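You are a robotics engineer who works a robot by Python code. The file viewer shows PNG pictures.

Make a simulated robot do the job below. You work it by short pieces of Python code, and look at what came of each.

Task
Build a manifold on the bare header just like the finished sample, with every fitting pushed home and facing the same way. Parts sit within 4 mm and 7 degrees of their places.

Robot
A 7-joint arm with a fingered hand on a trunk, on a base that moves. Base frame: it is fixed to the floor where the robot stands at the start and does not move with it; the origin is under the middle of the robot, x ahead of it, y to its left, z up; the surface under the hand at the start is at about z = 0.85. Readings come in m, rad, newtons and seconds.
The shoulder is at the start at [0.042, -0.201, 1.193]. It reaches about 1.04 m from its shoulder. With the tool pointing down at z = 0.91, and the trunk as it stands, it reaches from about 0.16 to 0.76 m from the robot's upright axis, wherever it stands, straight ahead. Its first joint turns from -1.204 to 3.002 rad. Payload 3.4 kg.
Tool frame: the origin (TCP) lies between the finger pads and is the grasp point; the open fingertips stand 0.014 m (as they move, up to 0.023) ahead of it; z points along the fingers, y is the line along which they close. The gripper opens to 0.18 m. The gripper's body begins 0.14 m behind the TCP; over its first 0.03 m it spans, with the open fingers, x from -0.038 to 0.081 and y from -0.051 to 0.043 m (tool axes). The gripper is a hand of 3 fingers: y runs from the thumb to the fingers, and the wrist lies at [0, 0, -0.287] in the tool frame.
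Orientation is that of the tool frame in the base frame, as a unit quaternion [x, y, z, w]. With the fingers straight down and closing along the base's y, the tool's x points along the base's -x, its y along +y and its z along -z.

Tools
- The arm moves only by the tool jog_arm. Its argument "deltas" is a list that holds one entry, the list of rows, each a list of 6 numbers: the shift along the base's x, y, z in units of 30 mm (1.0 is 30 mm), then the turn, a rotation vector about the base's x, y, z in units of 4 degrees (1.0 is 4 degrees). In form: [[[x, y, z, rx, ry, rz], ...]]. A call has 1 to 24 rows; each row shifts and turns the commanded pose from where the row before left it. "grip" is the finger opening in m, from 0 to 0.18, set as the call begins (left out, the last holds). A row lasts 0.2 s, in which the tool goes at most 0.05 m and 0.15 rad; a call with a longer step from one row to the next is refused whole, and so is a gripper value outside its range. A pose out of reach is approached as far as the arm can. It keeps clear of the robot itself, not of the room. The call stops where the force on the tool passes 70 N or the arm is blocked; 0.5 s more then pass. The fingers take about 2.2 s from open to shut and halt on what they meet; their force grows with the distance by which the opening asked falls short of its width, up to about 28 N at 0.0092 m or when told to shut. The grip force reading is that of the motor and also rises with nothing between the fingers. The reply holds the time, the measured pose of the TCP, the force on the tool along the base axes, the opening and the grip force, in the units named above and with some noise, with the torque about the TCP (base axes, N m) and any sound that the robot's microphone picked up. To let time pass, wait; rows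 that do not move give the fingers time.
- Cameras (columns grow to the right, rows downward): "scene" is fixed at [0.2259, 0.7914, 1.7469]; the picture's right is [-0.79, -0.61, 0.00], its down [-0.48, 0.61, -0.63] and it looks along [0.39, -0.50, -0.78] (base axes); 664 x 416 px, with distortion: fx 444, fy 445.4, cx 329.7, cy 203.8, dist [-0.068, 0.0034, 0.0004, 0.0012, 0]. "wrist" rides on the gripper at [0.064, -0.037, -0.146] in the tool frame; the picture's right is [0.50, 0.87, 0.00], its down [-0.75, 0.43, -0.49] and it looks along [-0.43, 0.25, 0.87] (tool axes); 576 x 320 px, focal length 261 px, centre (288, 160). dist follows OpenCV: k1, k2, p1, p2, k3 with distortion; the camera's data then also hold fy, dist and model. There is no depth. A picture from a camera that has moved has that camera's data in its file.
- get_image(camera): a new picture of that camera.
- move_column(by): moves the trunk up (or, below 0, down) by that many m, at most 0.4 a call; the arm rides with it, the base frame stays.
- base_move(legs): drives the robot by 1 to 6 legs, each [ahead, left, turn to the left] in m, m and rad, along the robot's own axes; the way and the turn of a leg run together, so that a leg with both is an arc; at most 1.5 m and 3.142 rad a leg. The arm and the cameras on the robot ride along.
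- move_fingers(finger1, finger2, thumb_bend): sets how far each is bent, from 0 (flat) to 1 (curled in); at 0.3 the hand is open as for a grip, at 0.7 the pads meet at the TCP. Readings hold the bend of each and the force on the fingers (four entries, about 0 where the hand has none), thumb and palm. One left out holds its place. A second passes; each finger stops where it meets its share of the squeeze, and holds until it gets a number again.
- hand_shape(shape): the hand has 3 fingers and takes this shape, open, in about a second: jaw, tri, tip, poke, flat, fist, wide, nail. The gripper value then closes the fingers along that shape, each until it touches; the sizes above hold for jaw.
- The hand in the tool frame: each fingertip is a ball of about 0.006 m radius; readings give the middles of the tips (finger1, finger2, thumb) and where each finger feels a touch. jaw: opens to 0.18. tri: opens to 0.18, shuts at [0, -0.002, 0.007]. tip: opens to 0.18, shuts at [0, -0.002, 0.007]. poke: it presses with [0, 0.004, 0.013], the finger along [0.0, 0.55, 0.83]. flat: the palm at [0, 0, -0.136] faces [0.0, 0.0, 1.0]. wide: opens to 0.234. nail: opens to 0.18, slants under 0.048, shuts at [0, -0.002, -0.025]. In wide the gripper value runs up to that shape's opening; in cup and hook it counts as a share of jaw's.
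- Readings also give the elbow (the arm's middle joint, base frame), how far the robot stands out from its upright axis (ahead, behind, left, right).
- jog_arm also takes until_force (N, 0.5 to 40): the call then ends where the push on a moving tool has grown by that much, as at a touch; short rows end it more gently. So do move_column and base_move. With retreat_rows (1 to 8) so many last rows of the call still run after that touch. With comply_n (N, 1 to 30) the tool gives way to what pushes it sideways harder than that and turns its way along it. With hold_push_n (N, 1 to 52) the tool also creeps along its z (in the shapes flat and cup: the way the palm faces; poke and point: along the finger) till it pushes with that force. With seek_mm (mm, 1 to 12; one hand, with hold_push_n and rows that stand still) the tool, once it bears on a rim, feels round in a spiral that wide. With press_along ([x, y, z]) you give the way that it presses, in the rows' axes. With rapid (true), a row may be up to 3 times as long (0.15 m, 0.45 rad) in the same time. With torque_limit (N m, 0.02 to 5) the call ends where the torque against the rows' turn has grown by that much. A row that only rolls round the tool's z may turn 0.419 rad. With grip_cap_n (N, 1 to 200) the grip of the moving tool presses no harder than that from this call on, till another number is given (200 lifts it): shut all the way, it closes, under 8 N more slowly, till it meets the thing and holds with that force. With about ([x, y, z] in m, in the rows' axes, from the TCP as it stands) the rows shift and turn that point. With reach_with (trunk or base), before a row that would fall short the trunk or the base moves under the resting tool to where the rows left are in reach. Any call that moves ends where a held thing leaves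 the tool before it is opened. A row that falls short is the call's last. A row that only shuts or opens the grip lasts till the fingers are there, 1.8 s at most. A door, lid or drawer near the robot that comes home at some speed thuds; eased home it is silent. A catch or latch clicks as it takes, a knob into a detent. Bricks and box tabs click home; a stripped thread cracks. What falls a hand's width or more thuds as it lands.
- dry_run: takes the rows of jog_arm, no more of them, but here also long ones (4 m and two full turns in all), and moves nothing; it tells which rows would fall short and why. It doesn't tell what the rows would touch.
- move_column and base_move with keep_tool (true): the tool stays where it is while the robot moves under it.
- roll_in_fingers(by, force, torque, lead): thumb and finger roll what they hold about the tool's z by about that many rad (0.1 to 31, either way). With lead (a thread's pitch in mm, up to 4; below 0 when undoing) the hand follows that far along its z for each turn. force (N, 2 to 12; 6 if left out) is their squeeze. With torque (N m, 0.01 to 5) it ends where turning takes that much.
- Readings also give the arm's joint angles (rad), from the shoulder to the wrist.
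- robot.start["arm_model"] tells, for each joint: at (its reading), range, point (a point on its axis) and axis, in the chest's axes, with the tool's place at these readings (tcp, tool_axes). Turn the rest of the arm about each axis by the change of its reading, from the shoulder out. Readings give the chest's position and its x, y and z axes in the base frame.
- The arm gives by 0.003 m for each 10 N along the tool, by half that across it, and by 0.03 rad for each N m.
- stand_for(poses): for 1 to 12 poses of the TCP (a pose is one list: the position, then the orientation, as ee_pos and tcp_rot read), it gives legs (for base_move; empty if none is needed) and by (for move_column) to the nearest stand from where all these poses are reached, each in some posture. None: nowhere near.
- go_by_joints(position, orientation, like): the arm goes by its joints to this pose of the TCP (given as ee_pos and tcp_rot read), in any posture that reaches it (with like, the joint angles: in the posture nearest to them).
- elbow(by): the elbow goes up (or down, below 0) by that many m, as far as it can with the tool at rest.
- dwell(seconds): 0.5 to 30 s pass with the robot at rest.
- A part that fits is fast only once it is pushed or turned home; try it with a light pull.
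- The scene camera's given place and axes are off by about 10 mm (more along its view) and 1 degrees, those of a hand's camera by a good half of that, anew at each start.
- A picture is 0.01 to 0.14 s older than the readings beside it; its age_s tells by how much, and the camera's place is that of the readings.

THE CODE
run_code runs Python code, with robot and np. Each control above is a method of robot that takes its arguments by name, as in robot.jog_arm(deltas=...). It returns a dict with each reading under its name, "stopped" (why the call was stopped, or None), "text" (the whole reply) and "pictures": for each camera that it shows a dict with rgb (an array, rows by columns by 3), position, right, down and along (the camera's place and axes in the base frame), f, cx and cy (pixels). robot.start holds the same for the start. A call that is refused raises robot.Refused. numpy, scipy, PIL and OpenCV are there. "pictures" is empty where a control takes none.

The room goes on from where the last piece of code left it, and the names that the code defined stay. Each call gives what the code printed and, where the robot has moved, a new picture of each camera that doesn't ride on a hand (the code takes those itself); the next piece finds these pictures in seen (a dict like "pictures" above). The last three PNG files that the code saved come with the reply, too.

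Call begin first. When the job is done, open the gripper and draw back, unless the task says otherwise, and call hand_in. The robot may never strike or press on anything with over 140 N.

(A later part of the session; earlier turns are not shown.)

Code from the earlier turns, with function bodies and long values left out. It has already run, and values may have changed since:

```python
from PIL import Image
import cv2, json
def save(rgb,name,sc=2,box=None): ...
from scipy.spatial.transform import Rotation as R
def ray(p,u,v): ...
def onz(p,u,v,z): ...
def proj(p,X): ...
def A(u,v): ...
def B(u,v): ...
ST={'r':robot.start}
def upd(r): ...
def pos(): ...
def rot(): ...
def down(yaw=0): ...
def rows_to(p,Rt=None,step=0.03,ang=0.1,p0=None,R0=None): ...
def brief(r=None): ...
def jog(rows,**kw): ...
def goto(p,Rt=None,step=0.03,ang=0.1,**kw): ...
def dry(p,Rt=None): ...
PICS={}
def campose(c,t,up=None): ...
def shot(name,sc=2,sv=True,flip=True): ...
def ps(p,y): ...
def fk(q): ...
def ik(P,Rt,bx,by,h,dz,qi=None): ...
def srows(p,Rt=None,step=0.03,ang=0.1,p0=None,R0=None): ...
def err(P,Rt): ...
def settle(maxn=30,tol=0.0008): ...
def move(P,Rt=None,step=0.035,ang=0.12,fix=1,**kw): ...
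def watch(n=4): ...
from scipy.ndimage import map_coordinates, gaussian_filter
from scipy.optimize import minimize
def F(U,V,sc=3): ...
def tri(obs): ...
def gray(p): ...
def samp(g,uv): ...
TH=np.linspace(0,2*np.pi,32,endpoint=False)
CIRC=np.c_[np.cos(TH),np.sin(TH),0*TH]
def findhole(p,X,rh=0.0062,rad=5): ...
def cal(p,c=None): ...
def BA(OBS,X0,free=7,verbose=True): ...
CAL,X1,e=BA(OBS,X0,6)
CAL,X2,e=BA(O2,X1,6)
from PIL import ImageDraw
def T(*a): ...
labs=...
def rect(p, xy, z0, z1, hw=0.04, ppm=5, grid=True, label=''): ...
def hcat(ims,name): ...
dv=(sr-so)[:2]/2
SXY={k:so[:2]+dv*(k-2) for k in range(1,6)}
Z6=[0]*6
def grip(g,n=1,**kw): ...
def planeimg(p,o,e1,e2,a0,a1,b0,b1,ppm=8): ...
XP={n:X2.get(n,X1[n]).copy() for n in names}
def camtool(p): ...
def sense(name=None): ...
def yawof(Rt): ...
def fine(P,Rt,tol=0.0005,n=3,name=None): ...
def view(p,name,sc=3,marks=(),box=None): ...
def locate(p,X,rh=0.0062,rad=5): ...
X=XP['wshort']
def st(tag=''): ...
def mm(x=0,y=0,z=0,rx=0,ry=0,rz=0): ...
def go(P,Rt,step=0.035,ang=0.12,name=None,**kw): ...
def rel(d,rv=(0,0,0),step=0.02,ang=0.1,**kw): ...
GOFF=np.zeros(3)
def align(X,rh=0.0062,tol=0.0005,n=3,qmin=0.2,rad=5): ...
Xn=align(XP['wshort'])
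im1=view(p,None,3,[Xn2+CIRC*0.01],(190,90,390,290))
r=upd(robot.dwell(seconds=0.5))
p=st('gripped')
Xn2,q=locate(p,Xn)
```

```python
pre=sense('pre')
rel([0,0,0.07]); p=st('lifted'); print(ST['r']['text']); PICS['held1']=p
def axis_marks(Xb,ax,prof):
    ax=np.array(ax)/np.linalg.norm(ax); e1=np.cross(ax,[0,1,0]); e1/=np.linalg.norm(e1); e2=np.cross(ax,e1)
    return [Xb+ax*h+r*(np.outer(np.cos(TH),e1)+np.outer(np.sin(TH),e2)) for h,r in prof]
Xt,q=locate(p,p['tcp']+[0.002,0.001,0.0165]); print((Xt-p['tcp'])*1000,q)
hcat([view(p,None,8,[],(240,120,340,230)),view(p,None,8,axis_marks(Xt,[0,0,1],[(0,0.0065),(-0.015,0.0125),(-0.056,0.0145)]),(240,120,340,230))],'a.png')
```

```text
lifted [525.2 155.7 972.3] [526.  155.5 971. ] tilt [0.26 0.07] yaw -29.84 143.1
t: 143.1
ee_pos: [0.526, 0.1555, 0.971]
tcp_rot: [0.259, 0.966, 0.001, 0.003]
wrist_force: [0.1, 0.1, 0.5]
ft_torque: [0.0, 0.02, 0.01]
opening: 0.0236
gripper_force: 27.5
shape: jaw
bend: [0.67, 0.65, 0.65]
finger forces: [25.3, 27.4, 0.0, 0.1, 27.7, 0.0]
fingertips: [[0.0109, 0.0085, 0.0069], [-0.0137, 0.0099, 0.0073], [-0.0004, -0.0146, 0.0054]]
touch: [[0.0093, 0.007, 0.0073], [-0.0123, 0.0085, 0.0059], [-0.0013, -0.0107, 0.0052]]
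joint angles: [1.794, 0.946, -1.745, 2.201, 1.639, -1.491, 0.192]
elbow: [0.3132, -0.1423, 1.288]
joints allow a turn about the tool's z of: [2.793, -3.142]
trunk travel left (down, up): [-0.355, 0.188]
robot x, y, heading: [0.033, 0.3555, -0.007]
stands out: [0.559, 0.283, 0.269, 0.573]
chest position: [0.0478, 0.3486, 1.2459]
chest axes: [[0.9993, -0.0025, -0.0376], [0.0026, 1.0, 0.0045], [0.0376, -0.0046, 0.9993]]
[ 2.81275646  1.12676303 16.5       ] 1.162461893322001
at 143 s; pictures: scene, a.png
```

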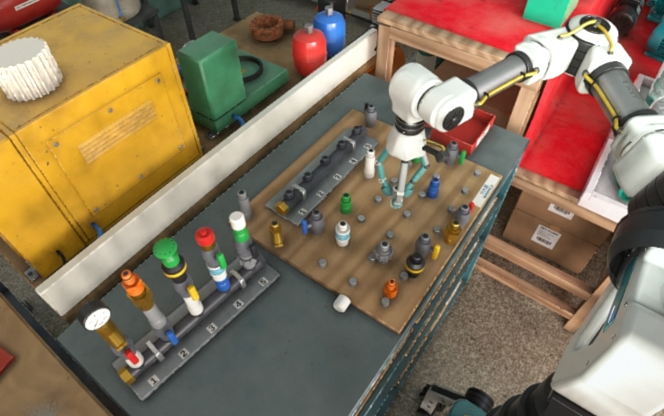

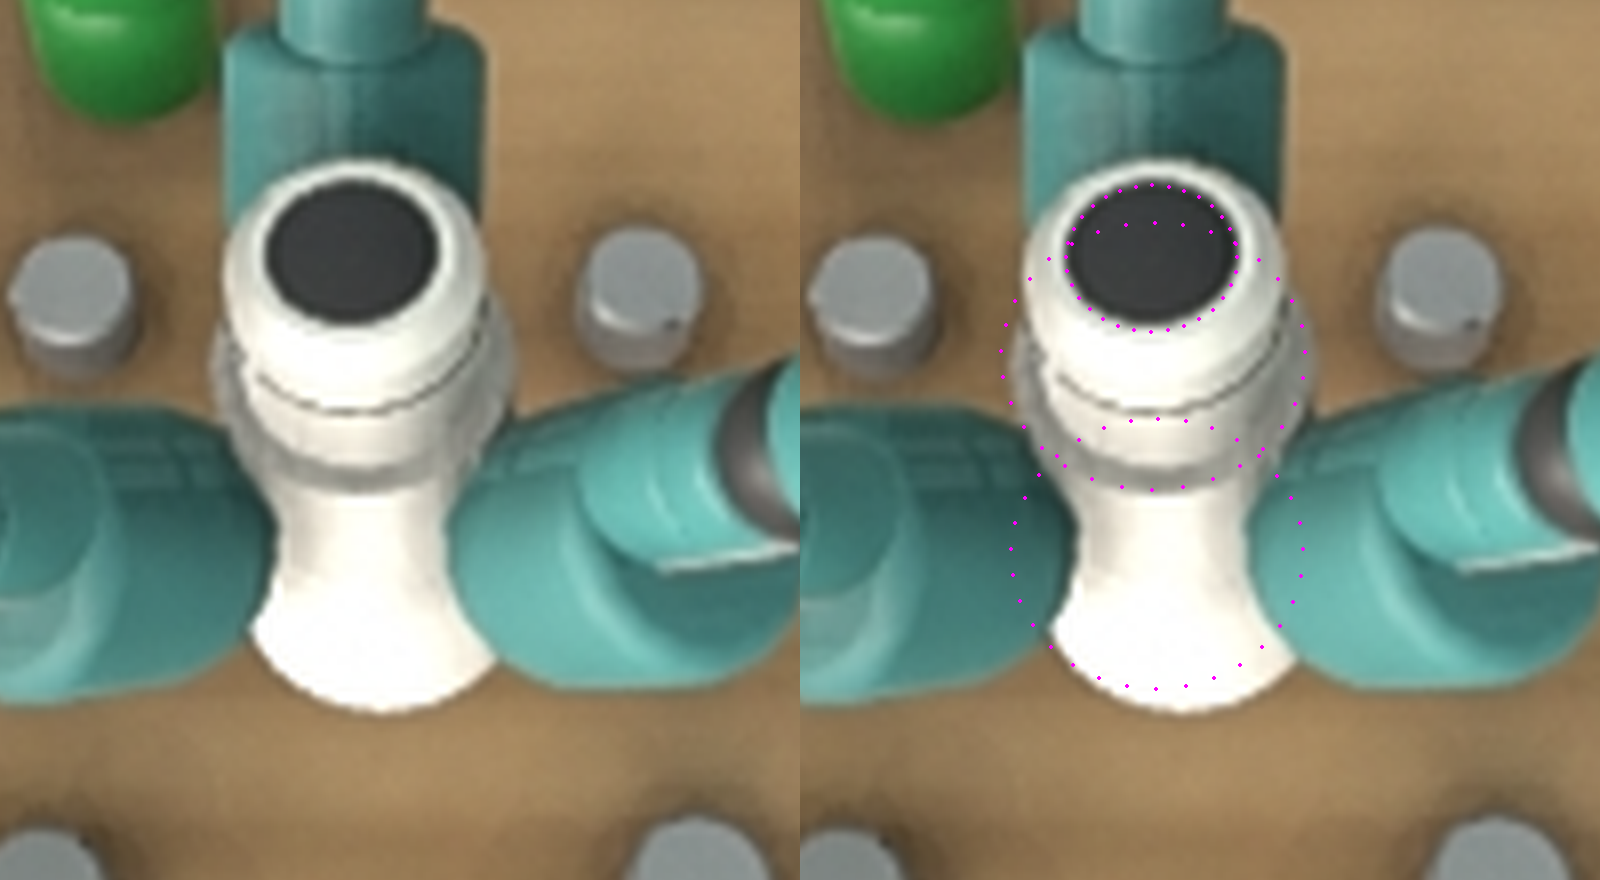

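```python
def sampc(p,uv):
    if 'lab' not in p: p['lab']=cv2.GaussianBlur(np.sqrt(p['rgb'].astype(np.float32))*16,(0,0),0.5)
    return np.stack([map_coordinates(p['lab'][...,c],[uv[...,1]-0.5,uv[...,0]-0.5],order=1,mode='nearest') for c in range(3)],-1)
def arcpts(p,C,r,a0,a1,n=25):
    d=p['position'][:2]-C[:2]; b=np.arctan2(d[1],d[0]); a=b+np.radians(np.linspace(a0,a1,n))
    return C+r*np.c_[np.cos(a),np.sin(a),0*a]
def findrim(p,C,r=0.0145,a=(-42,42),rng_=0.007):
    # centre of a horizontal circle whose near arc lies on an edge
    def sc(d):
        c=C+np.r_[d,0]; di=sampc(p,proj(p,arcpts(p,c,r-0.0007,*a)))-sampc(p,proj(p,arcpts(p,c,r+0.0007,*a)))
        return -np.sqrt(np.linalg.norm(di,axis=1)).mean()
    g=np.arange(-rng_,rng_+1e-6,0.0007)
    best=min((sc(np.array([x,y])),x,y) for x in g for y in g)
    s_=minimize(sc,best[1:],method='Nelder-Mead',options=dict(xatol=2e-5,fatol=1e-4,initial_simplex=np.array(best[1:])+np.array([[0,0],[4e-4,0],[0,4e-4]])))
    return C+np.r_[s_.x,0],s_.fun**2
for v,n in (('last','wshort'),('w1','wshort'),('w1','green'),('w1','wlong'),('w1','blue'),('b5','wshort0')):
    p=cal(PICS[v]); X=XP[n] if n in XP else X2['wshort']; Xt,q=locate(p,X)
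    for zb in (0.860,0.864):
        Xb,q2=findrim(p,np.r_[Xt[:2],zb],a=(-60,60),rng_=0.003); print(v,n,zb,((Xb-Xt)*1000).round(1),round(q2))
p=PICS['held1']; Xt,q=locate(p,p['tcp']+[0.002,0.001,0.0165]); Xb,q2=findrim(p,Xt-[0,0,0.056]); print((Xb-Xt)*1000,q2)
view(p,'a',8,[Xt+CIRC*0.0065,arcpts(p,Xb,0.0145,-42,42)],(240,120,340,230))
```

```text
last wshort 0.86 [  0.1  -0.4 -58. ] 76
last wshort 0.864 [ -0.9  -0.3 -54. ] 76
w1 wshort 0.86 [ -0.1  -0.2 -58. ] 81
w1 wshort 0.864 [ -1.1  -0.2 -54. ] 81
w1 green 0.86 [  1.   -0.3 -58.1] 28
w1 green 0.864 [ -1.9  -0.8 -54.1] 28
w1 wlong 0.86 [  0.7  -0.3 -90.1] 43
w1 wlong 0.864 [ -2.6   1.1 -86.1] 43
w1 blue 0.86 [  0.5  -1.  -58.6] 35
w1 blue 0.864 [ -0.2   0.9 -54.6] 35
b5 wshort0 0.86 [  0.4   0.4 -57.7] 28
b5 wshort0 0.864 [ -2.   -0.1 -53.7] 28
[ -2.18504322  -2.52049431 -56.        ] 108.26046704507098
at 143 s; pictures: a.png
```

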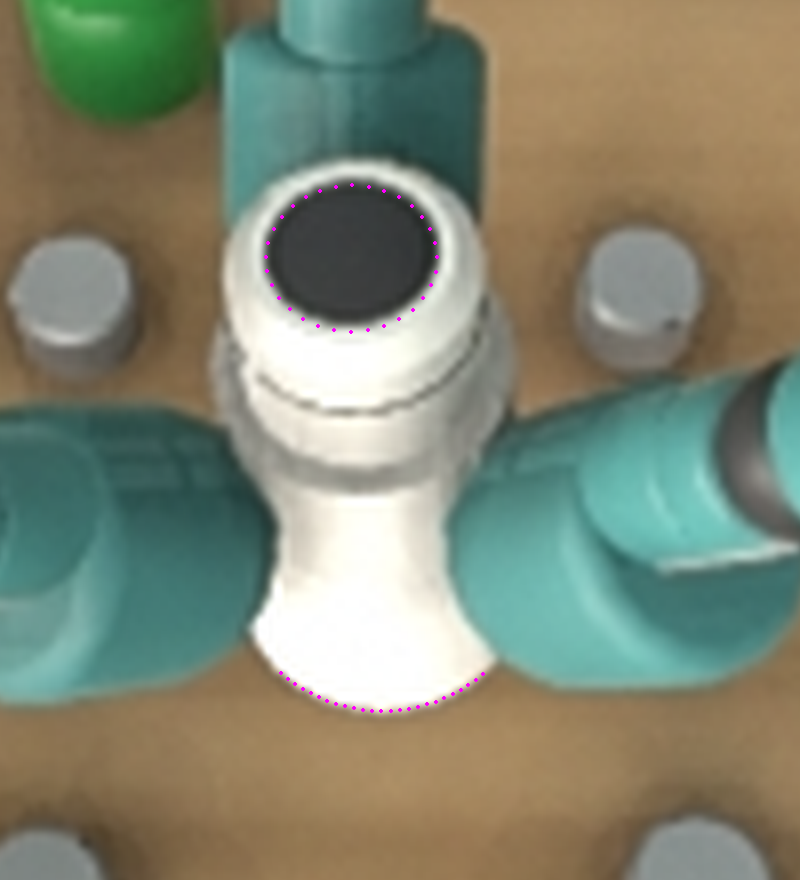

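```python
ZB=0.861
_findhole0=findhole
def findhole(p,X,rh=0.0062,rad=5):
    uv,q=_findhole0(p,X,rh,rad); C=onz(p,*uv,X[2]); g=np.sqrt(gray(p))
    def sc(d):
        c=C+np.r_[d[:2],0]; r=np.clip(d[2],rh*0.9,rh*1.18)
        dd=samp(g,proj(p,c+CIRC*(r+0.0008)))-samp(g,proj(p,c+CIRC*(r-0.0008)))
        return -(np.sign(dd)*np.sqrt(np.abs(dd))).mean()
    x0=np.array([0,0,rh*1.05])
    s_=minimize(sc,x0,method='Nelder-Mead',options=dict(xatol=2e-5,fatol=1e-4,initial_simplex=x0+np.r_[np.zeros((1,3)),np.eye(3)*3e-4]))
    findhole.r=s_.x[2]
    if np.linalg.norm(s_.x[:2])>0.0015: return uv,q
    return proj(p,C+np.r_[s_.x[:2],0])[0],q
HELD={}
def inhand(p,show=None,rng_=0.007,arc=(-42,42)):
    # HELD: top = height of the top hole over the TCP, L = length
    Rt=p['tcprot']; P=p['tcp']
    t0=HELD.get('t',np.array([0,0,-HELD['top']])); b0=HELD.get('b',np.array([0,0,HELD['L']-HELD['top']]))
    Xt,q=locate(p,P+Rt.apply(t0),HELD.get('rh',0.0062),8)
    Xb,q2=findrim(p,P+Rt.apply(b0),HELD.get('rb',0.0145),arc,rng_)
    HELD['t']=Rt.inv().apply(Xt-P); HELD['b']=Rt.inv().apply(Xb-P)
    ax=(Xt-Xb)/np.linalg.norm(Xt-Xb)
    print(' inhand t',(HELD['t']*1000).round(1),'b',(HELD['b']*1000).round(1),'world tilt',np.degrees(ax[:2]).round(1),'q %.2f %.0f'%(q,q2))
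    HELD['marks']=[Xt+CIRC*0.0066,arcpts(p,Xb,HELD.get('rb',0.0145),*arc)]
    return Xt,Xb,ax
def level(Rt):
    a=Rt.apply(HELD['t']-HELD['b']); a/=np.linalg.norm(a); v=np.cross(a,[0,0,1])
    return R.from_rotvec(v/max(np.linalg.norm(v),1e-9)*np.arcsin(np.linalg.norm(v)))*Rt
HELD.clear(); HELD.update(top=0.0165,L=0.057)
inhand(PICS['held1'])
# header line fit
HP=np.array([X1['H%d'%k] for k in range(1,6)]); hc=HP.mean(0); hd=(HP[4]-HP[0])+0.5*(HP[3]-HP[1]); hd[2]=0; hd/=np.linalg.norm(hd)
H={k:hc+hd*0.075*(k-3) for k in range(1,6)}; print(H,np.degrees(np.arctan2(hd[0],-hd[1])))
rel([0,0,0.06])
Rl=level(down(-30)); P=H[1]+[0.0,0,0.07]-Rl.apply(HELD['b']); print(P,dry(P,Rl).split('\n')[0])
p=go(P,Rl); p=st('over'); Xt,Xb,ax=inhand(p,rng_=0.003)
Xh,q=locate(p,H[1],rad=3); print(((Xh-H[1])*1000).round(1),q,((Xh-Xb)*1000).round(1))
view(p,'a',4,HELD['marks']+[Xh+CIRC*0.0066],(130,80,450,320))
```

```text
inhand t [ -2.3   2.7 -16.5] b [-1.4 -0.8 40.5] world tilt [2.3 2.5] q 1.16 108
{1: array([0.76083944, 0.27031128, 0.91844388]), 2: array([0.76265799, 0.19533333, 0.91844388]), 3: array([0.76447654, 0.12035538, 0.91844388]), 4: array([0.76629509, 0.04537743, 0.91844388]), 5: array([ 0.76811364, -0.02960052,  0.91844388])} 1.3894063593759196
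[0.75821943 0.26990567 1.02889108] every row is in reach
over [ 758.3  268.3 1029.2] [ 757.9  269.6 1028.2] tilt [2.58 2.43] yaw -29.85 148.9
 inhand t [ -2.6   1.4 -16.6] b [-1.4 -1.1 40.5] world tilt [-0.3 -0.9] q 1.30 137
[ 1.6 -0.1  0. ] 0.18912911606897487 [  1.7   1.8 -70.3]
at 149 s; pictures: scene, a.png
```

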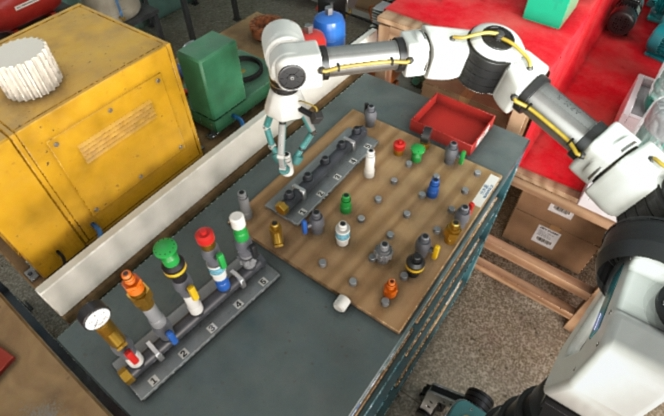

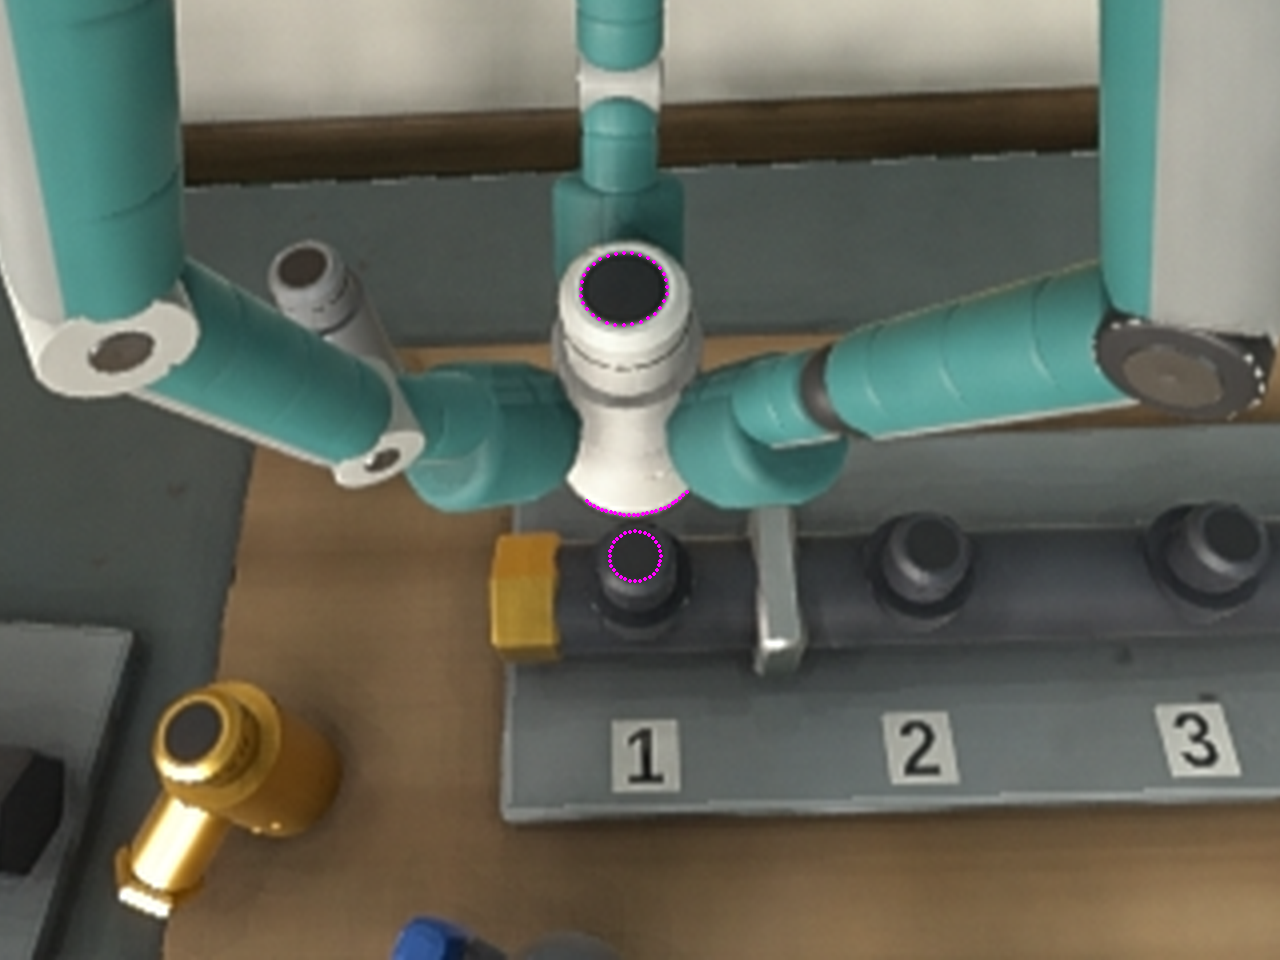

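```python
def servo(p,Xh,h,Rw=None):
    # put the held part's mouth h above Xh, upright
    Rl=level(p['tcprot'] if Rw is None else Rw); P=Xh+[0,0,h]-Rl.apply(HELD['b'])
    return jog(srows(P,Rl,0.02,0.08,p['tcp'],p['tcprot'])+[Z6,Z6])
H1=Xh.copy()
servo(p,Xh,0.07); p=st('over'); Xt,Xb,ax=inhand(p,rng_=0.002); Xh,q=locate(p,H[1],rad=3); print(((Xh-Xb)*1000).round(1),q)
servo(p,Xh,0.004); p=st('near'); Xt,Xb,ax=inhand(p,rng_=0.002); print(((Xh-Xb)*1000).round(1))
def fstat(tag=''):
    r=ST['r']; snd=[l for l in r['text'].split('\n') if 'sound' in l or 'click' in l or 'heard' in l]
    print(tag,(pos()*1000).round(1),'F',r.get('mean force',r['wrist_force']),'T',r['ft_torque'],'op',r['opening'],r['stopped'],snd)
for i in range(10):
    r=jog([mm(0,0,-2),Z6,Z6,Z6]); fstat(i)
    f=np.array(r['mean force'])
    if np.linalg.norm(f)>4: break
p=st('in'); Xt,Xb,ax=inhand(p,rng_=0.002); print(((Xh-Xb)*1000).round(1))
view(p,'a',4,HELD['marks'],(130,80,450,320))
```

```text
over [ 759.4  272.4 1027.9] [ 760.2  271.7 1028.5] tilt [2.26 1.93] yaw -29.88 149.7
 inhand t [ -2.5   1.3 -16.6] b [-1.3 -1.  40.5] world tilt [-0.  -0.5] q 1.29 138
[ -0.9  -1.  -69. ] 0.18687931339392405
near [759.7 272.2 962.6] [759.5 271.3 962.8] tilt [2.14 1.15] yaw -29.83 151.8
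 inhand t [ -1.9   0.6 -16.6] b [-1.4 -1.2 40.5] world tilt [-0.8  0.1] q 1.30 163
[-1.1 -0.  -3.7]
0 [759.2 270.3 961.2] F [-0.04, 0.24, -0.05] T [-0.02, 0.01, 0.03] op 0.0227 None []
1 [759.4 271.3 959.2] F [0.09, 0.02, -0.26] T [-0.01, -0.03, 0.01] op 0.0227 None []
2 [759.3 270.5 956.9] F [0.01, -0.05, -0.48] T [0.01, -0.01, -0.02] op 0.0227 None []
3 [759.8 272.3 955.2] F [0.06, -0.02, -0.14] T [-0.03, 0.0, -0.03] op 0.0228 None []
4 [758.5 272.2 953.1] F [0.34, 0.58, 0.11] T [-0.02, -0.07, -0.01] op 0.0228 None []
5 [759.8 271.1 950.8] F [-0.2, -0.17, -0.14] T [-0.02, -0.01, 0.02] op 0.023 None []
6 [758.5 271.1 950.5] F [0.36, 1.01, -0.01] T [0.04, -0.02, 0.01] op 0.0225 None []
7 [759.3 270.7 947.4] F [0.88, 1.03, 0.23] T [0.04, -0.01, 0.0] op 0.0225 None []
8 [759.  269.8 946.2] F [0.88, 1.6, 0.82] T [0.02, -0.01, 0.01] op 0.0223 None []
9 [758.3 272.2 944.6] F [1.2, 1.4, 2.86] T [0.02, -0.01, 0.01] op 0.0228 None []
in [758.1 271.1 945.3] [758.3 272.2 944.6] tilt [2.19 1.28] yaw -29.81 163.8
 inhand t [ -1.7  -0.9 -16.7] b [-1.7 -0.1 40.5] world tilt [-2.6 -2. ] q 1.37 135
[-0.3  0.2 13.6]
at 164 s; pictures: scene, a.png
```

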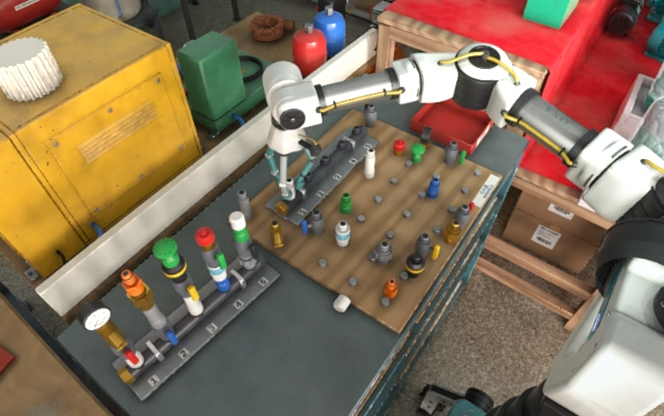

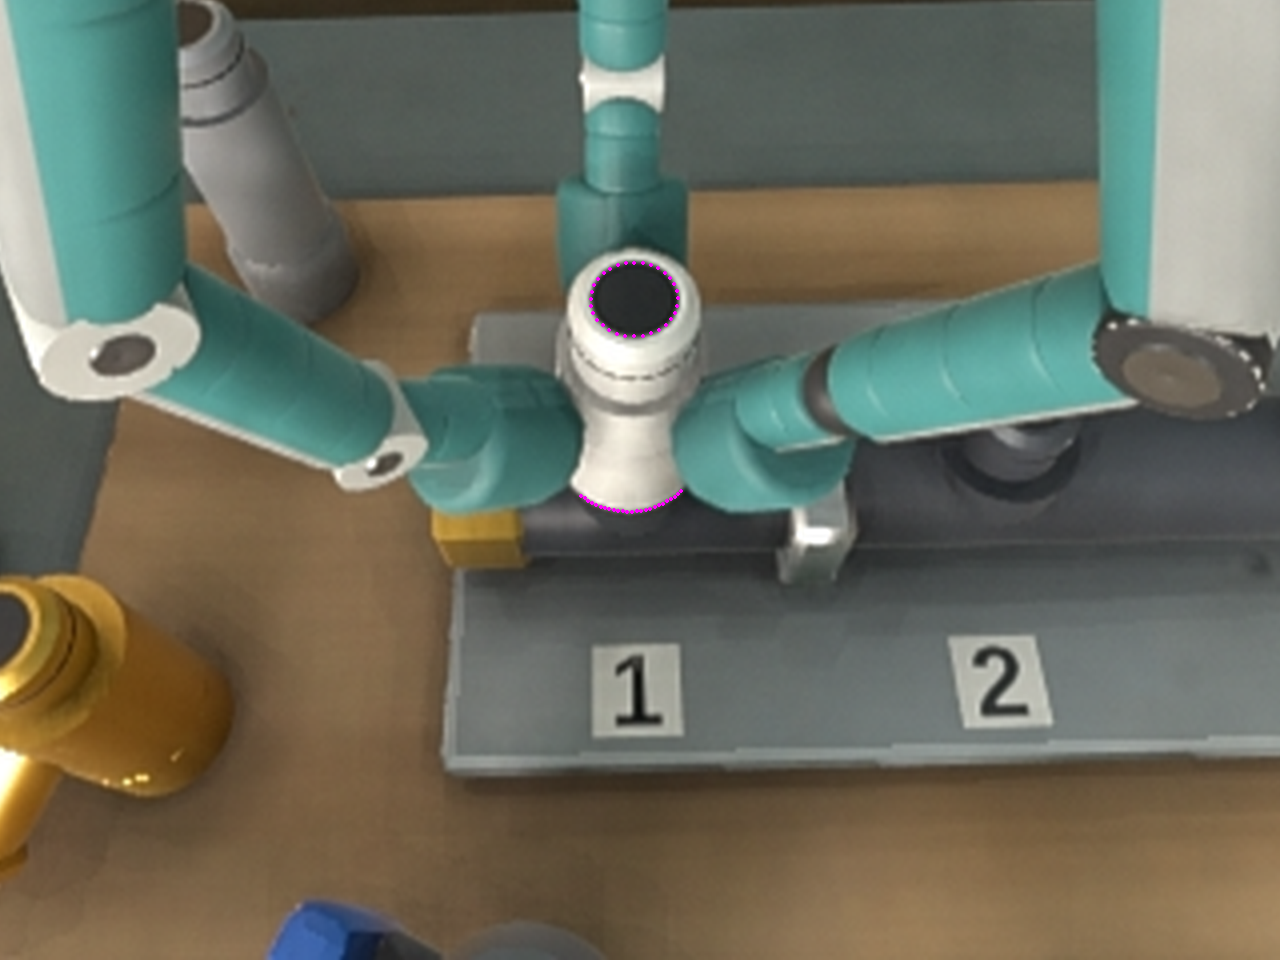

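```python
Rl=level(p['tcprot']); P=Xb+[-0.0002,0.0002,0]-Rl.apply(HELD['b'])
jog(srows(P,Rl,0.02,0.03,p['tcp'],p['tcprot'])+[Z6]*3); fstat('lev')
p=st('in'); Xt,Xb,ax=inhand(p,rng_=0.002); print(((Xh-Xb)*1000).round(1))
for i in range(10):
    r=jog([mm(0,0,-1),Z6,Z6,Z6]); fstat(i)
    f=np.array(r['mean force'])
    if np.linalg.norm(f)>16: break
print(r['text'])
p=st('in'); Xt,Xb,ax=inhand(p,rng_=0.002); print(((Xh-Xb)*1000).round(1))
view(p,'a',4,HELD['marks'],(130,80,450,320))
```

```text
lev [761.1 272.8 943.5] F [0.37, 0.55, 2.26] T [0.02, 0.01, -0.01] op 0.0228 None []
in [762.  273.2 944.3] [761.1 272.8 943.5] tilt [-0.13 -0.86] yaw -29.83 165.7
 inhand t [ -1.8  -1.1 -16.7] b [-1.5 -0.2 40.5] world tilt [-0. -0.] q 1.37 137
[-2.4 -0.4 14.7]
0 [761.6 273.1 943.1] F [0.52, -0.24, 4.11] T [0.02, 0.02, 0.04] op 0.0235 None ['heard: snap']
1 [761.6 273.  943.2] F [0.94, -0.05, 4.09] T [0.03, 0.04, 0.03] op 0.0233 None []
2 [761.1 272.3 944.2] F [0.33, -0.53, 6.54] T [0.04, 0.02, -0.01] op 0.0238 None []
3 [761.2 272.5 944. ] F [0.2, -0.69, 7.8] T [0.0, 0.03, 0.02] op 0.0241 None []
4 [761.1 272.5 943.9] F [1.51, -0.24, 9.9] T [0.0, 0.01, -0.01] op 0.0242 None []
5 [761.  272.4 943.7] F [1.46, -0.41, 11.18] T [0.01, 0.04, 0.0] op 0.0241 None []
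6 [761.  272.4 943.8] F [1.52, -0.09, 11.43] T [0.03, 0.0, 0.01] op 0.0241 None []
7 [761.  271.7 941.9] F [-0.17, -0.93, 13.67] T [0.0, 0.03, -0.02] op 0.0246 None []
8 [761.  271.8 941.8] F [0.05, -0.76, 15.3] T [0.01, 0.04, -0.02] op 0.0242 None []
9 [761.1 271.8 941.7] F [-0.8, -1.0, 16.74] T [-0.02, 0.01, 0.01] op 0.0242 None []
t: 180.7
ee_pos: [0.7611, 0.2718, 0.9417]
tcp_rot: [0.258, 0.966, -0.006, 0.003]
wrist_force: [-0.3, -1.2, 16.5]
mean force: [-0.8, -1.0, 16.74]
ft_torque: [-0.02, 0.01, 0.01]
opening: 0.0242
gripper_force: 28.0
shape: jaw
bend: [0.67, 0.66, 0.64]
finger forces: [23.1, 29.2, 0.0, 0.0, 29.9, 0.2]
fingertips: [[0.012, 0.0072, 0.0059], [-0.0129, 0.0084, 0.006], [0.0006, -0.0156, 0.0057]]
touch: [[0.009, 0.0057, 0.0059], [-0.0118, 0.0054, 0.0052], [0.0001, -0.0126, 0.0055]]
joint angles: [1.751, 0.255, -1.782, 1.114, 1.747, -1.478, -0.213]
elbow: [0.4508, 0.0847, 1.259]
joints allow a turn about the tool's z of: [3.316, -2.793]
trunk travel left (down, up): [-0.329, 0.213]
robot x, y, heading: [0.033, 0.3555, -0.007]
stands out: [0.795, 0.283, 0.269, 0.352]
chest position: [0.0524, 0.3493, 1.2207]
chest axes: [[0.9986, -0.0025, -0.0526], [0.0026, 1.0, 0.0027], [0.0525, -0.0028, 0.9986]]
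in [761.7 271.4 943. ] [761.1 271.8 941.7] tilt [ 0.15 -0.88] yaw -30.03 180.7
 inhand t [ -3.   -0.7 -16.7] b [-1.4 -0.5 40.5] world tilt [ 1.1 -0.1] q 1.36 137
[-2.1  1.7 16. ]
at 181 s; pictures: scene, a.png
```

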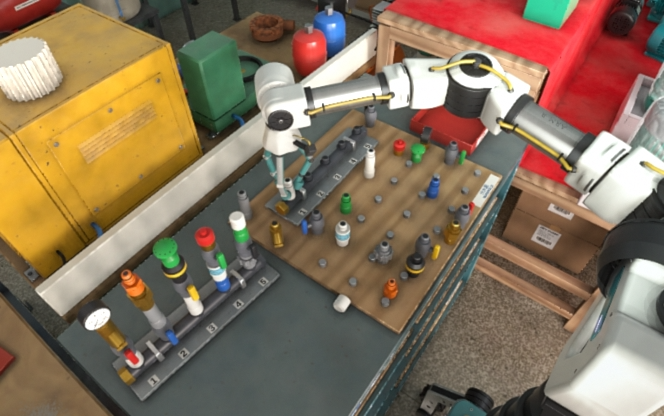

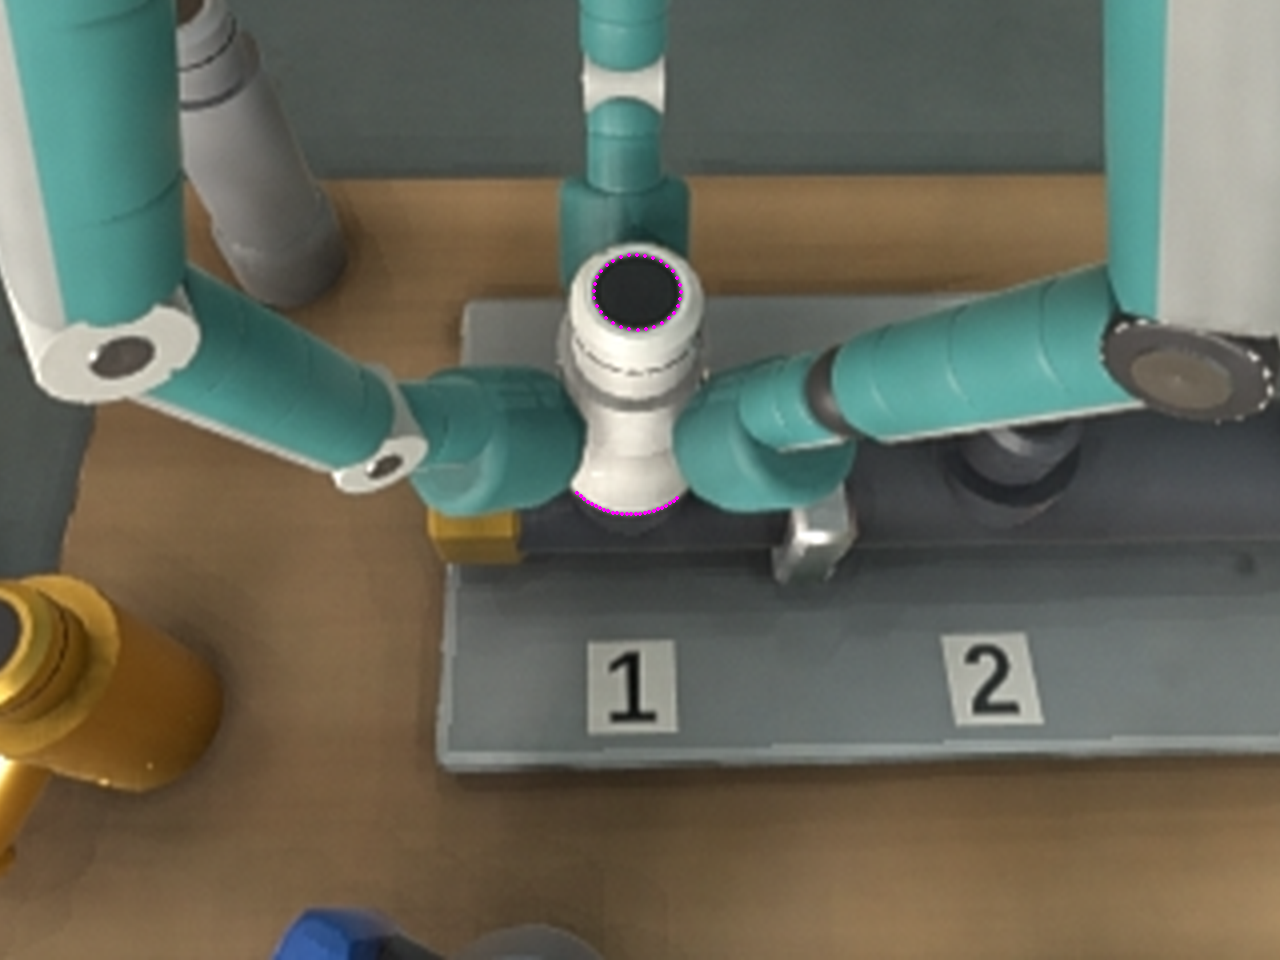

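```python
r=jog([mm(0,0,4),mm(0,0,4),Z6,Z6,Z6]); fstat('unload')
for i in range(8):
    r=jog([mm(0,0,1),Z6,Z6,Z6]); fstat(i)
    if r['mean force'][2]<-2.5: break
r=jog([mm(0,0,-1.5),Z6,Z6,Z6]); fstat('relax')
r=grip(0.05,1); fstat('open')
p=st('open'); Xt,q=locate(p,np.r_[Xh[:2],0.9605]); print(Xt,q)
rel([0,0,0.07]); p=st('up'); Xt,q=locate(p,np.r_[Xh[:2],0.9605]); print(Xt,q)
view(p,'a',4,[Xt+CIRC*0.0066],(130,80,450,320))
```

```text
unload [761.  271.7 942.4] F [0.07, -0.6, 6.15] T [0.03, -0.01, -0.03] op 0.0241 None []
0 [761.1 273.1 943.7] F [0.49, -0.68, 3.53] T [0.04, 0.02, -0.02] op 0.0244 None []
1 [761.1 273.2 943.9] F [0.66, -1.08, 1.42] T [-0.01, -0.01, 0.0] op 0.0244 None []
2 [760.9 273.2 944.1] F [1.66, -1.08, -0.96] T [0.08, 0.0, 0.0] op 0.024 None []
3 [761.1 272.1 944.2] F [0.24, -1.24, -3.13] T [0.02, 0.0, -0.04] op 0.024 None []
relax [761.  272.1 943.9] F [1.67, -0.91, -0.24] T [0.05, -0.01, 0.04] op 0.0241 None []
open [760.4 273.7 944.1] F [0.91, -0.4, 0.23] T [-0.03, 0.03, 0.01] op 0.049 None []
open [761.2 273.2 944.4] [760.4 273.7 944.1] tilt [-0.25 -0.85] yaw -29.82 191.0
[0.7641098  0.27106832 0.9605    ] 1.385351061354849
up [ 760.1  272.4 1013.5] [ 761.9  272.6 1013.8] tilt [-0.19 -0.9 ] yaw -29.81 192.7
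[0.76102996 0.27061995 0.9605    ] 1.3474321450495181
at 193 s; pictures: scene, a.png
```

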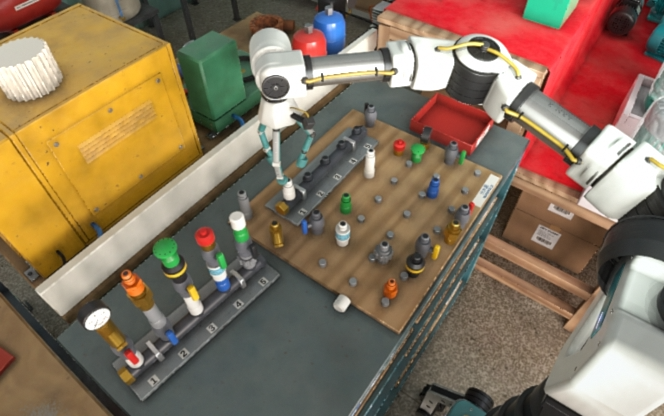

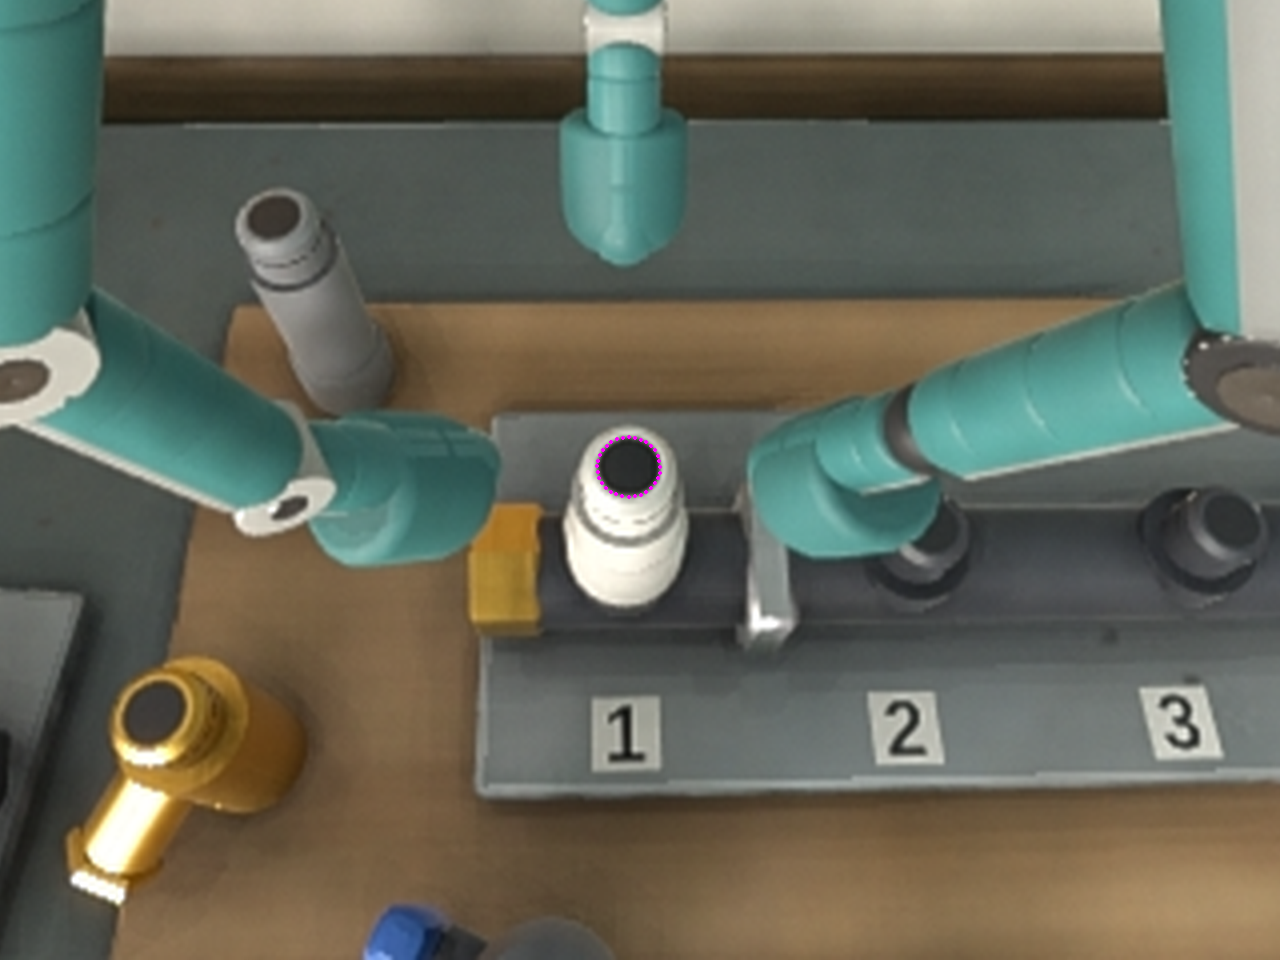

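```python
GOFF=np.array([-0.0015,-0.0004,0])
for k in H: H[k]=H[k]+[0.0012,0,0]
TOP={k:H[k].copy() for k in H}; TOP[1][2]=0.9605
HYAW=1.4; PY=-30+HYAW
LEN=dict(wshort=.057,blue=.057,green=.057,union=.061,wlong=.089,riser=.0865,vblue=.070,vred=.070,vyellow=.070,vgreen=.070,vblack=.070,Y=.070,filt=.070,hex=.070,reg=.069)
def heard(r): return [l for l in r['text'].split('\n') if l.startswith('heard')]
def travel(P,Rt,zs):
    p=sense(); P0=p['tcp']
    if P0[2]<zs-0.003: rel([0,0,zs-P0[2]],step=0.03); P0=np.r_[P0[:2],zs]
    Pm=np.r_[P[:2],max(zs,P[2])]
    d=dry(Pm,Rt).split('\n')[0]
    if not d.startswith('every'): raise RuntimeError(d)
    p=go(Pm,Rt,step=0.04,ang=0.14)
    if ST['r']['stopped']: raise RuntimeError('stopped')
    if Pm[2]>P[2]+0.002: p=go(P,Rt)
    return p
def hover(n,yaw=-30,zs=1.05,op=0.055,dz=0.045,rh=0.0062,qmin=0.2):
    X=XP[n]; Rt=down(yaw)
    if abs(ST['r']['opening']-op)>0.003: grip(op)
    p=travel(np.r_[(X-Rt.apply(GOFF))[:2],X[2]+dz],Rt,zs)
    Xn=align(X,rh=rh,tol=0.0007,qmin=qmin)
    if Xn is None:
        view(sense(),'a',3,[X+CIRC*0.01]); raise RuntimeError('part not where expected')
    print(n,'moved by',((Xn-X)*1000).round(1)); XP[n]=Xn
    return Xn
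def grasp(n,hg,rh=0.0062,cap=200,lift=0.06,qmin=0.2):
    # hg: height of the fingertip balls over the board
    X=XP[n]; p=sense(); z=ZB+hg+0.007
    r=rel([0,0,z-p['tcp'][2]],step=0.012,until_force=4)
    if r['stopped']: raise RuntimeError('touch on the way down')
    p=sense(); Xn,q=locate(p,X,rh); e=(Xn-p['tcp']-p['tcprot'].apply(GOFF))
    print(' down',(e*1000).round(1),'q %.2f'%q,'tcp z',p['tcp'][2].round(4),pos()[2])
    if q<qmin or np.linalg.norm(e[:2])>0.006: view(p,'a',3,[X+CIRC*0.01]); raise RuntimeError('part not centred')
    if np.linalg.norm(e[:2])>0.0008: rel([e[0],e[1],0])
    p=sense('pre_'+n); zt=(p['tcp'][2]+pos()[2]+2*z)/4
    r=grip(0.0,1,grip_cap_n=cap); r=upd(robot.dwell(seconds=0.5))
    print(' grip',r['opening'],r['finger forces'],r.get('touch'),r['mean force'])
    HELD.clear(); HELD.update(n=n,top=ZB+LEN[n]-zt,L=LEN[n],rh=rh)
    HELD['t']=GOFF+[0,0,-HELD['top']]; HELD['b']=GOFF+[0,0,HELD['L']-HELD['top']]
    rel([0,0,0.02],step=0.008); rel([0,0,lift-0.02]); fstat(' lifted')
    p=sense('held_'+n); return p
def zoom(p,marks=None,box=(228,110,348,250),sc=6): return view(p,None,sc,HELD.get('marks',[]) if marks is None else marks,box)
hover('blue')
p=grasp('blue',0.034); inhand(p); zoom(p).save('a.png')
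```

```text
align [ 0.1 -0.1] q 0.83
blue moved by [1.4 0.4 0. ]
 down [ 0.3 -0.1 16.2] q 0.83 tcp z 0.9025 0.9031
 grip 0.0229 [26.1, 26.9, 0.0, 0.1, 28.1, 0.1] [[0.0093, 0.006, 0.0073], [-0.0119, 0.0074, 0.0072], [-0.0007, -0.0107, 0.0043]] [-0.16, -0.19, 0.01]
 lifted [492.1  15.2 962.2] F [-0.1, -1.2, -0.2] T [-0.01, 0.01, -0.03] op 0.0225 None []
 inhand t [ -3.1   1.9 -15.6] b [-1.9 -0.8 41.4] world tilt [2.6 1.7] q 0.87 54
at 208 s; pictures: scene, a.png
```

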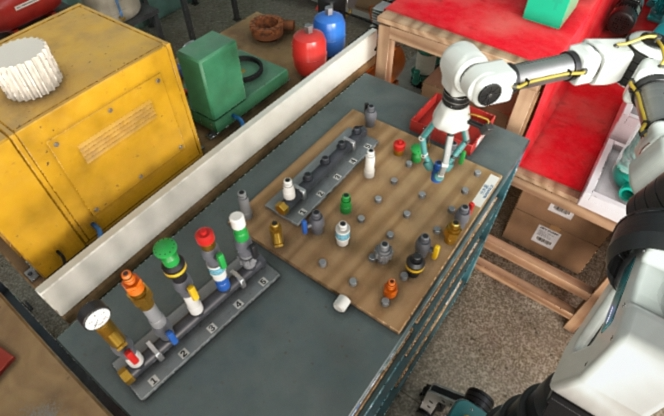

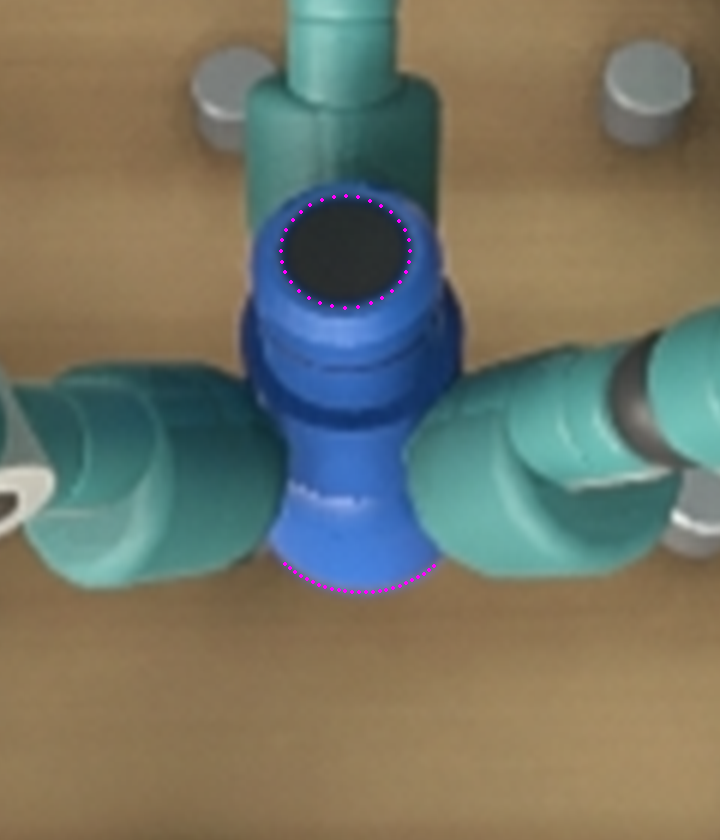

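```python
def over(k,yaw=None,zs=None,h=0.07,qmin=0.12,arc=(-42,42),fit=True):
    Rl=down(PY if yaw is None else yaw); P=TOP[k]+[0,0,h]-Rl.apply(HELD['b'])
    zs=P[2] if zs is None else zs
    p=travel(P,Rl,zs)
    for i in range(2):
        p=sense('over%d'%k)
        if fit: inhand(p,rng_=0.003,arc=arc)
        Xb=p['tcp']+p['tcprot'].apply(HELD['b'])
        Xh,q=locate(p,TOP[k],rad=4); print(' port',((Xh-TOP[k])*1000).round(1),'q %.2f'%q,'rel',((Xh-Xb)*1000).round(1))
        if q<qmin or np.linalg.norm(Xh-TOP[k])>0.005: view(p,'a',3,[TOP[k]+CIRC*0.01]); raise RuntimeError('port not seen')
        if i==0: servo(p,Xh,h,Rl)
    HELD['Xh']=Xh; HELD['Rw']=Rl; HELD['marks']=HELD.get('marks',[])+[Xh+CIRC*0.0066]; HELD['p']=p
    return p
def lower(k,arc=(-42,42),fit=True):
    p=HELD['p']; Xh=HELD['Xh']
    servo(p,Xh,0.004,HELD['Rw']); p=sense('near%d'%k)
    if fit:
        b0=HELD['b'].copy(); Xt,Xb,ax=inhand(p,rng_=0.0015,arc=arc)
        if np.linalg.norm(HELD['b']-b0)>0.002: HELD['b']=b0; print(' rim fit rejected')
    Xb=p['tcp']+p['tcprot'].apply(HELD['b']); print(' near',((Xh-Xb)*1000).round(1))
    # correct only the tilt (about the mouth) and half of the noisy lateral error
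    servo(p,np.r_[(Xh+Xb)[:2]/2,Xb[2]],0,HELD['Rw'])
    return p
def push(k,fmax=11,pull=True):
    Xh=HELD['Xh']; snapped=False
    def depth(): return (Xh[2]-(pos()+rot().apply(HELD['b']))[2])*1000
    r=jog([mm(0,0,-2)]*6+[Z6]*3,until_force=5); fstat(' d %.1f'%depth()); snapped|=bool(heard(r))
    for i in range(16):
        r=jog([mm(0,0,-1),mm(0,0,-1),Z6,Z6,Z6]); f=np.array(r['mean force']); snapped|=any('snap' in h for h in heard(r))
        print('  d %.1f F'%depth(),f,heard(r))
        if f[2]>fmax or np.linalg.norm(f[:2])>8: break
        if f[2]>5 and depth()<6: break
    HELD['snapped']=snapped
    if not snapped: print('NO SNAP'); return False
    return True
def unload(target=0.0,n=6):
    for i in range(n):
        f=ST['r']['mean force'][2]
        if abs(f-target)<0.9: break
        jog([mm(0,0,np.clip((f-target)/2.6,-4,4)),Z6,Z6,Z6])
    return ST['r']['mean force']
def release(k,op=0.05,up=0.075):
    unload(0); z0=pos()[2]; f=unload(-3); print(' pull',f,'rise %.1f'%((pos()[2]-z0)*1000),heard(ST['r'])); ok=f[2]<-1.8
    if not ok: raise RuntimeError('does not hold')
    unload(0); grip(op)
    rel([0,0,up],step=0.015)
    TOP[k]=TOP[k]+[0,0,HELD['L']-0.015]
    p=sense('done_'+HELD['n']); 
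    if HELD.get('hole',True):
        Xt,q=locate(p,TOP[k],HELD['rh']); print(' top',((Xt-TOP[k])*1000).round(1),'q %.2f'%q,TOP[k])
    return p
p=over(4,zs=1.04); i1=zoom(p)
p=lower(4); i2=zoom(p)
if push(4): p=release(4)
hcat([i1,i2,zoom(sense(),[])],'a.png')
```

```text
inhand t [ -3.    0.1 -15.6] b [-2.1 -1.2 41.4] world tilt [1.4 0.6] q 0.77 70
 port [-0.7  0.1  0. ] q 0.25 rel [ -0.7   0.8 -70.3]
 inhand t [ -3.    0.1 -15.6] b [-2.  -1.3 41.4] world tilt [0.2 0. ] q 0.86 64
 port [1.2 0.5 0. ] q 0.28 rel [  0.4  -0.4 -68.4]
 inhand t [ -2.8  -0.1 -15.6] b [-1.9 -1.3 41.4] world tilt [0.2 0.1] q 0.78 68
 near [ 2.3 -0.  -4.6]
 d 6.7 [765.6  47.3 953.1] F [-1.24, 0.12, 0.04] T [0.02, 0.06, 0.02] op 0.0224 None []
  d 9.0 F [-0.61  0.02  0.13] []
  d 11.4 F [-0.87 -0.48  0.43] []
  d 13.5 F [-1.54  0.18  0.71] []
  d 13.4 F [-2.07  0.72  0.47] []
  d 13.7 F [-1.71  0.59  4.34] ['heard: snap']
  d 13.8 F [-1.82  0.95  7.07] []
  d 14.6 F [-2.02  1.18 10.27] []
  d 14.7 F [-3.48  0.2  12.68] []
 pull [-1.04, 1.68, -3.09] rise 0.2 []
 top [1.2 0.4 0. ] q 0.87 [0.76749509 0.04537743 0.96044388]
at 245 s; pictures: scene
```

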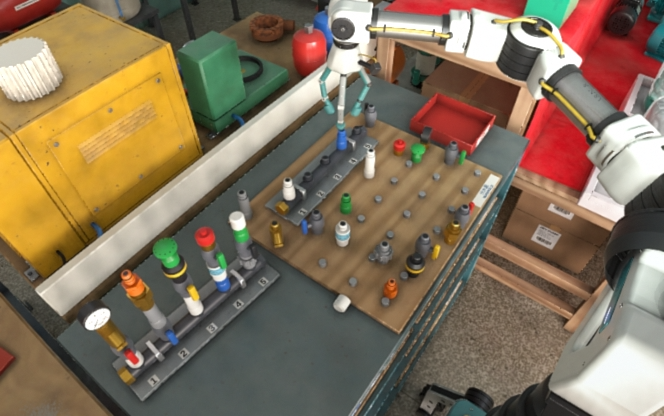

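```python
def topv(p,C,hw=0.035,ppm=6,spokes=(),label=''):
    # horizontal plane through C; picture up = +x, picture left = +y
    a=np.arange(-hw,hw,0.001/ppm)+0.0005/ppm; Aa,Bb=np.meshgrid(a,a)
    X=np.array(C)+np.stack([-Bb,-Aa,0*Aa],-1)
    uv=proj(p,X.reshape(-1,3)).reshape(*Aa.shape,2).astype(np.float32)-0.5
    im=Image.fromarray(cv2.remap(p['rgb'],uv[...,0],uv[...,1],cv2.INTER_CUBIC)); dr=ImageDraw.Draw(im); c=im.width/2
    dr.ellipse([c-2,c-2,c+2,c+2],fill=(255,0,255))
    for s_ in spokes:
        d=np.array([-np.sin(np.radians(s_)),-np.cos(np.radians(s_))]); dr.line([tuple(c+d*c*0.72),tuple(c+d*c*0.98)],fill=(255,0,255))
    dr.text((2,2),label,fill=(255,255,0)); return im
def unwrap(p,xy,r,z0,z1,a0,a1,ppm=6,ppd=3,label=''):
    a=np.radians(np.arange(a0,a1,1/ppd)); z=np.arange(z1,z0,-0.001/ppm); Aa,Z=np.meshgrid(a,z)
    X=np.stack([xy[0]+r*np.cos(Aa),xy[1]+r*np.sin(Aa),Z],-1)
    uv=proj(p,X.reshape(-1,3)).reshape(*Aa.shape,2).astype(np.float32)-0.5
    im=Image.fromarray(cv2.remap(p['rgb'],uv[...,0],uv[...,1],cv2.INTER_CUBIC)); dr=ImageDraw.Draw(im)
    for d in range(int(np.ceil(a0/10))*10,int(a1),10): dr.line([((d-a0)*ppd,0),((d-a0)*ppd,8)],fill=(255,0,255)); dr.text(((d-a0)*ppd-8,9),str(d),fill=(255,255,0))
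    dr.text((2,im.height-12),label,fill=(255,255,0)); return im
def vcat(ims,name=None):
    W=Image.new('RGB',(max(i.width for i in ims),sum(i.height for i in ims))); y=0
    for i in ims: W.paste(i,(0,y)); y+=i.height
    if name: W.save(name)
    return W
print(np.degrees(np.arctan2(dv[0],-dv[1])), np.degrees(np.arctan2((labs[5]-labs[1])[0],-(labs[5]-labs[1])[1])))
r1=hcat([unwrap(cal(PICS[v]),SXY[5],0.0215,0.90,0.94,110,250,label=v) for v in ('s3','s1','b1','w1')],None)
r2=hcat([topv(cal(PICS[v]),np.r_[XP['union'][:2],0.897],label=v,spokes=range(0,360,36)) for v in ('d4','d2','e1','w1')],None)
vcat([r1,r2],'a.png')
```

```text
-4.300405991607478 -3.449773386676537
at 245 s; pictures: a.png
```

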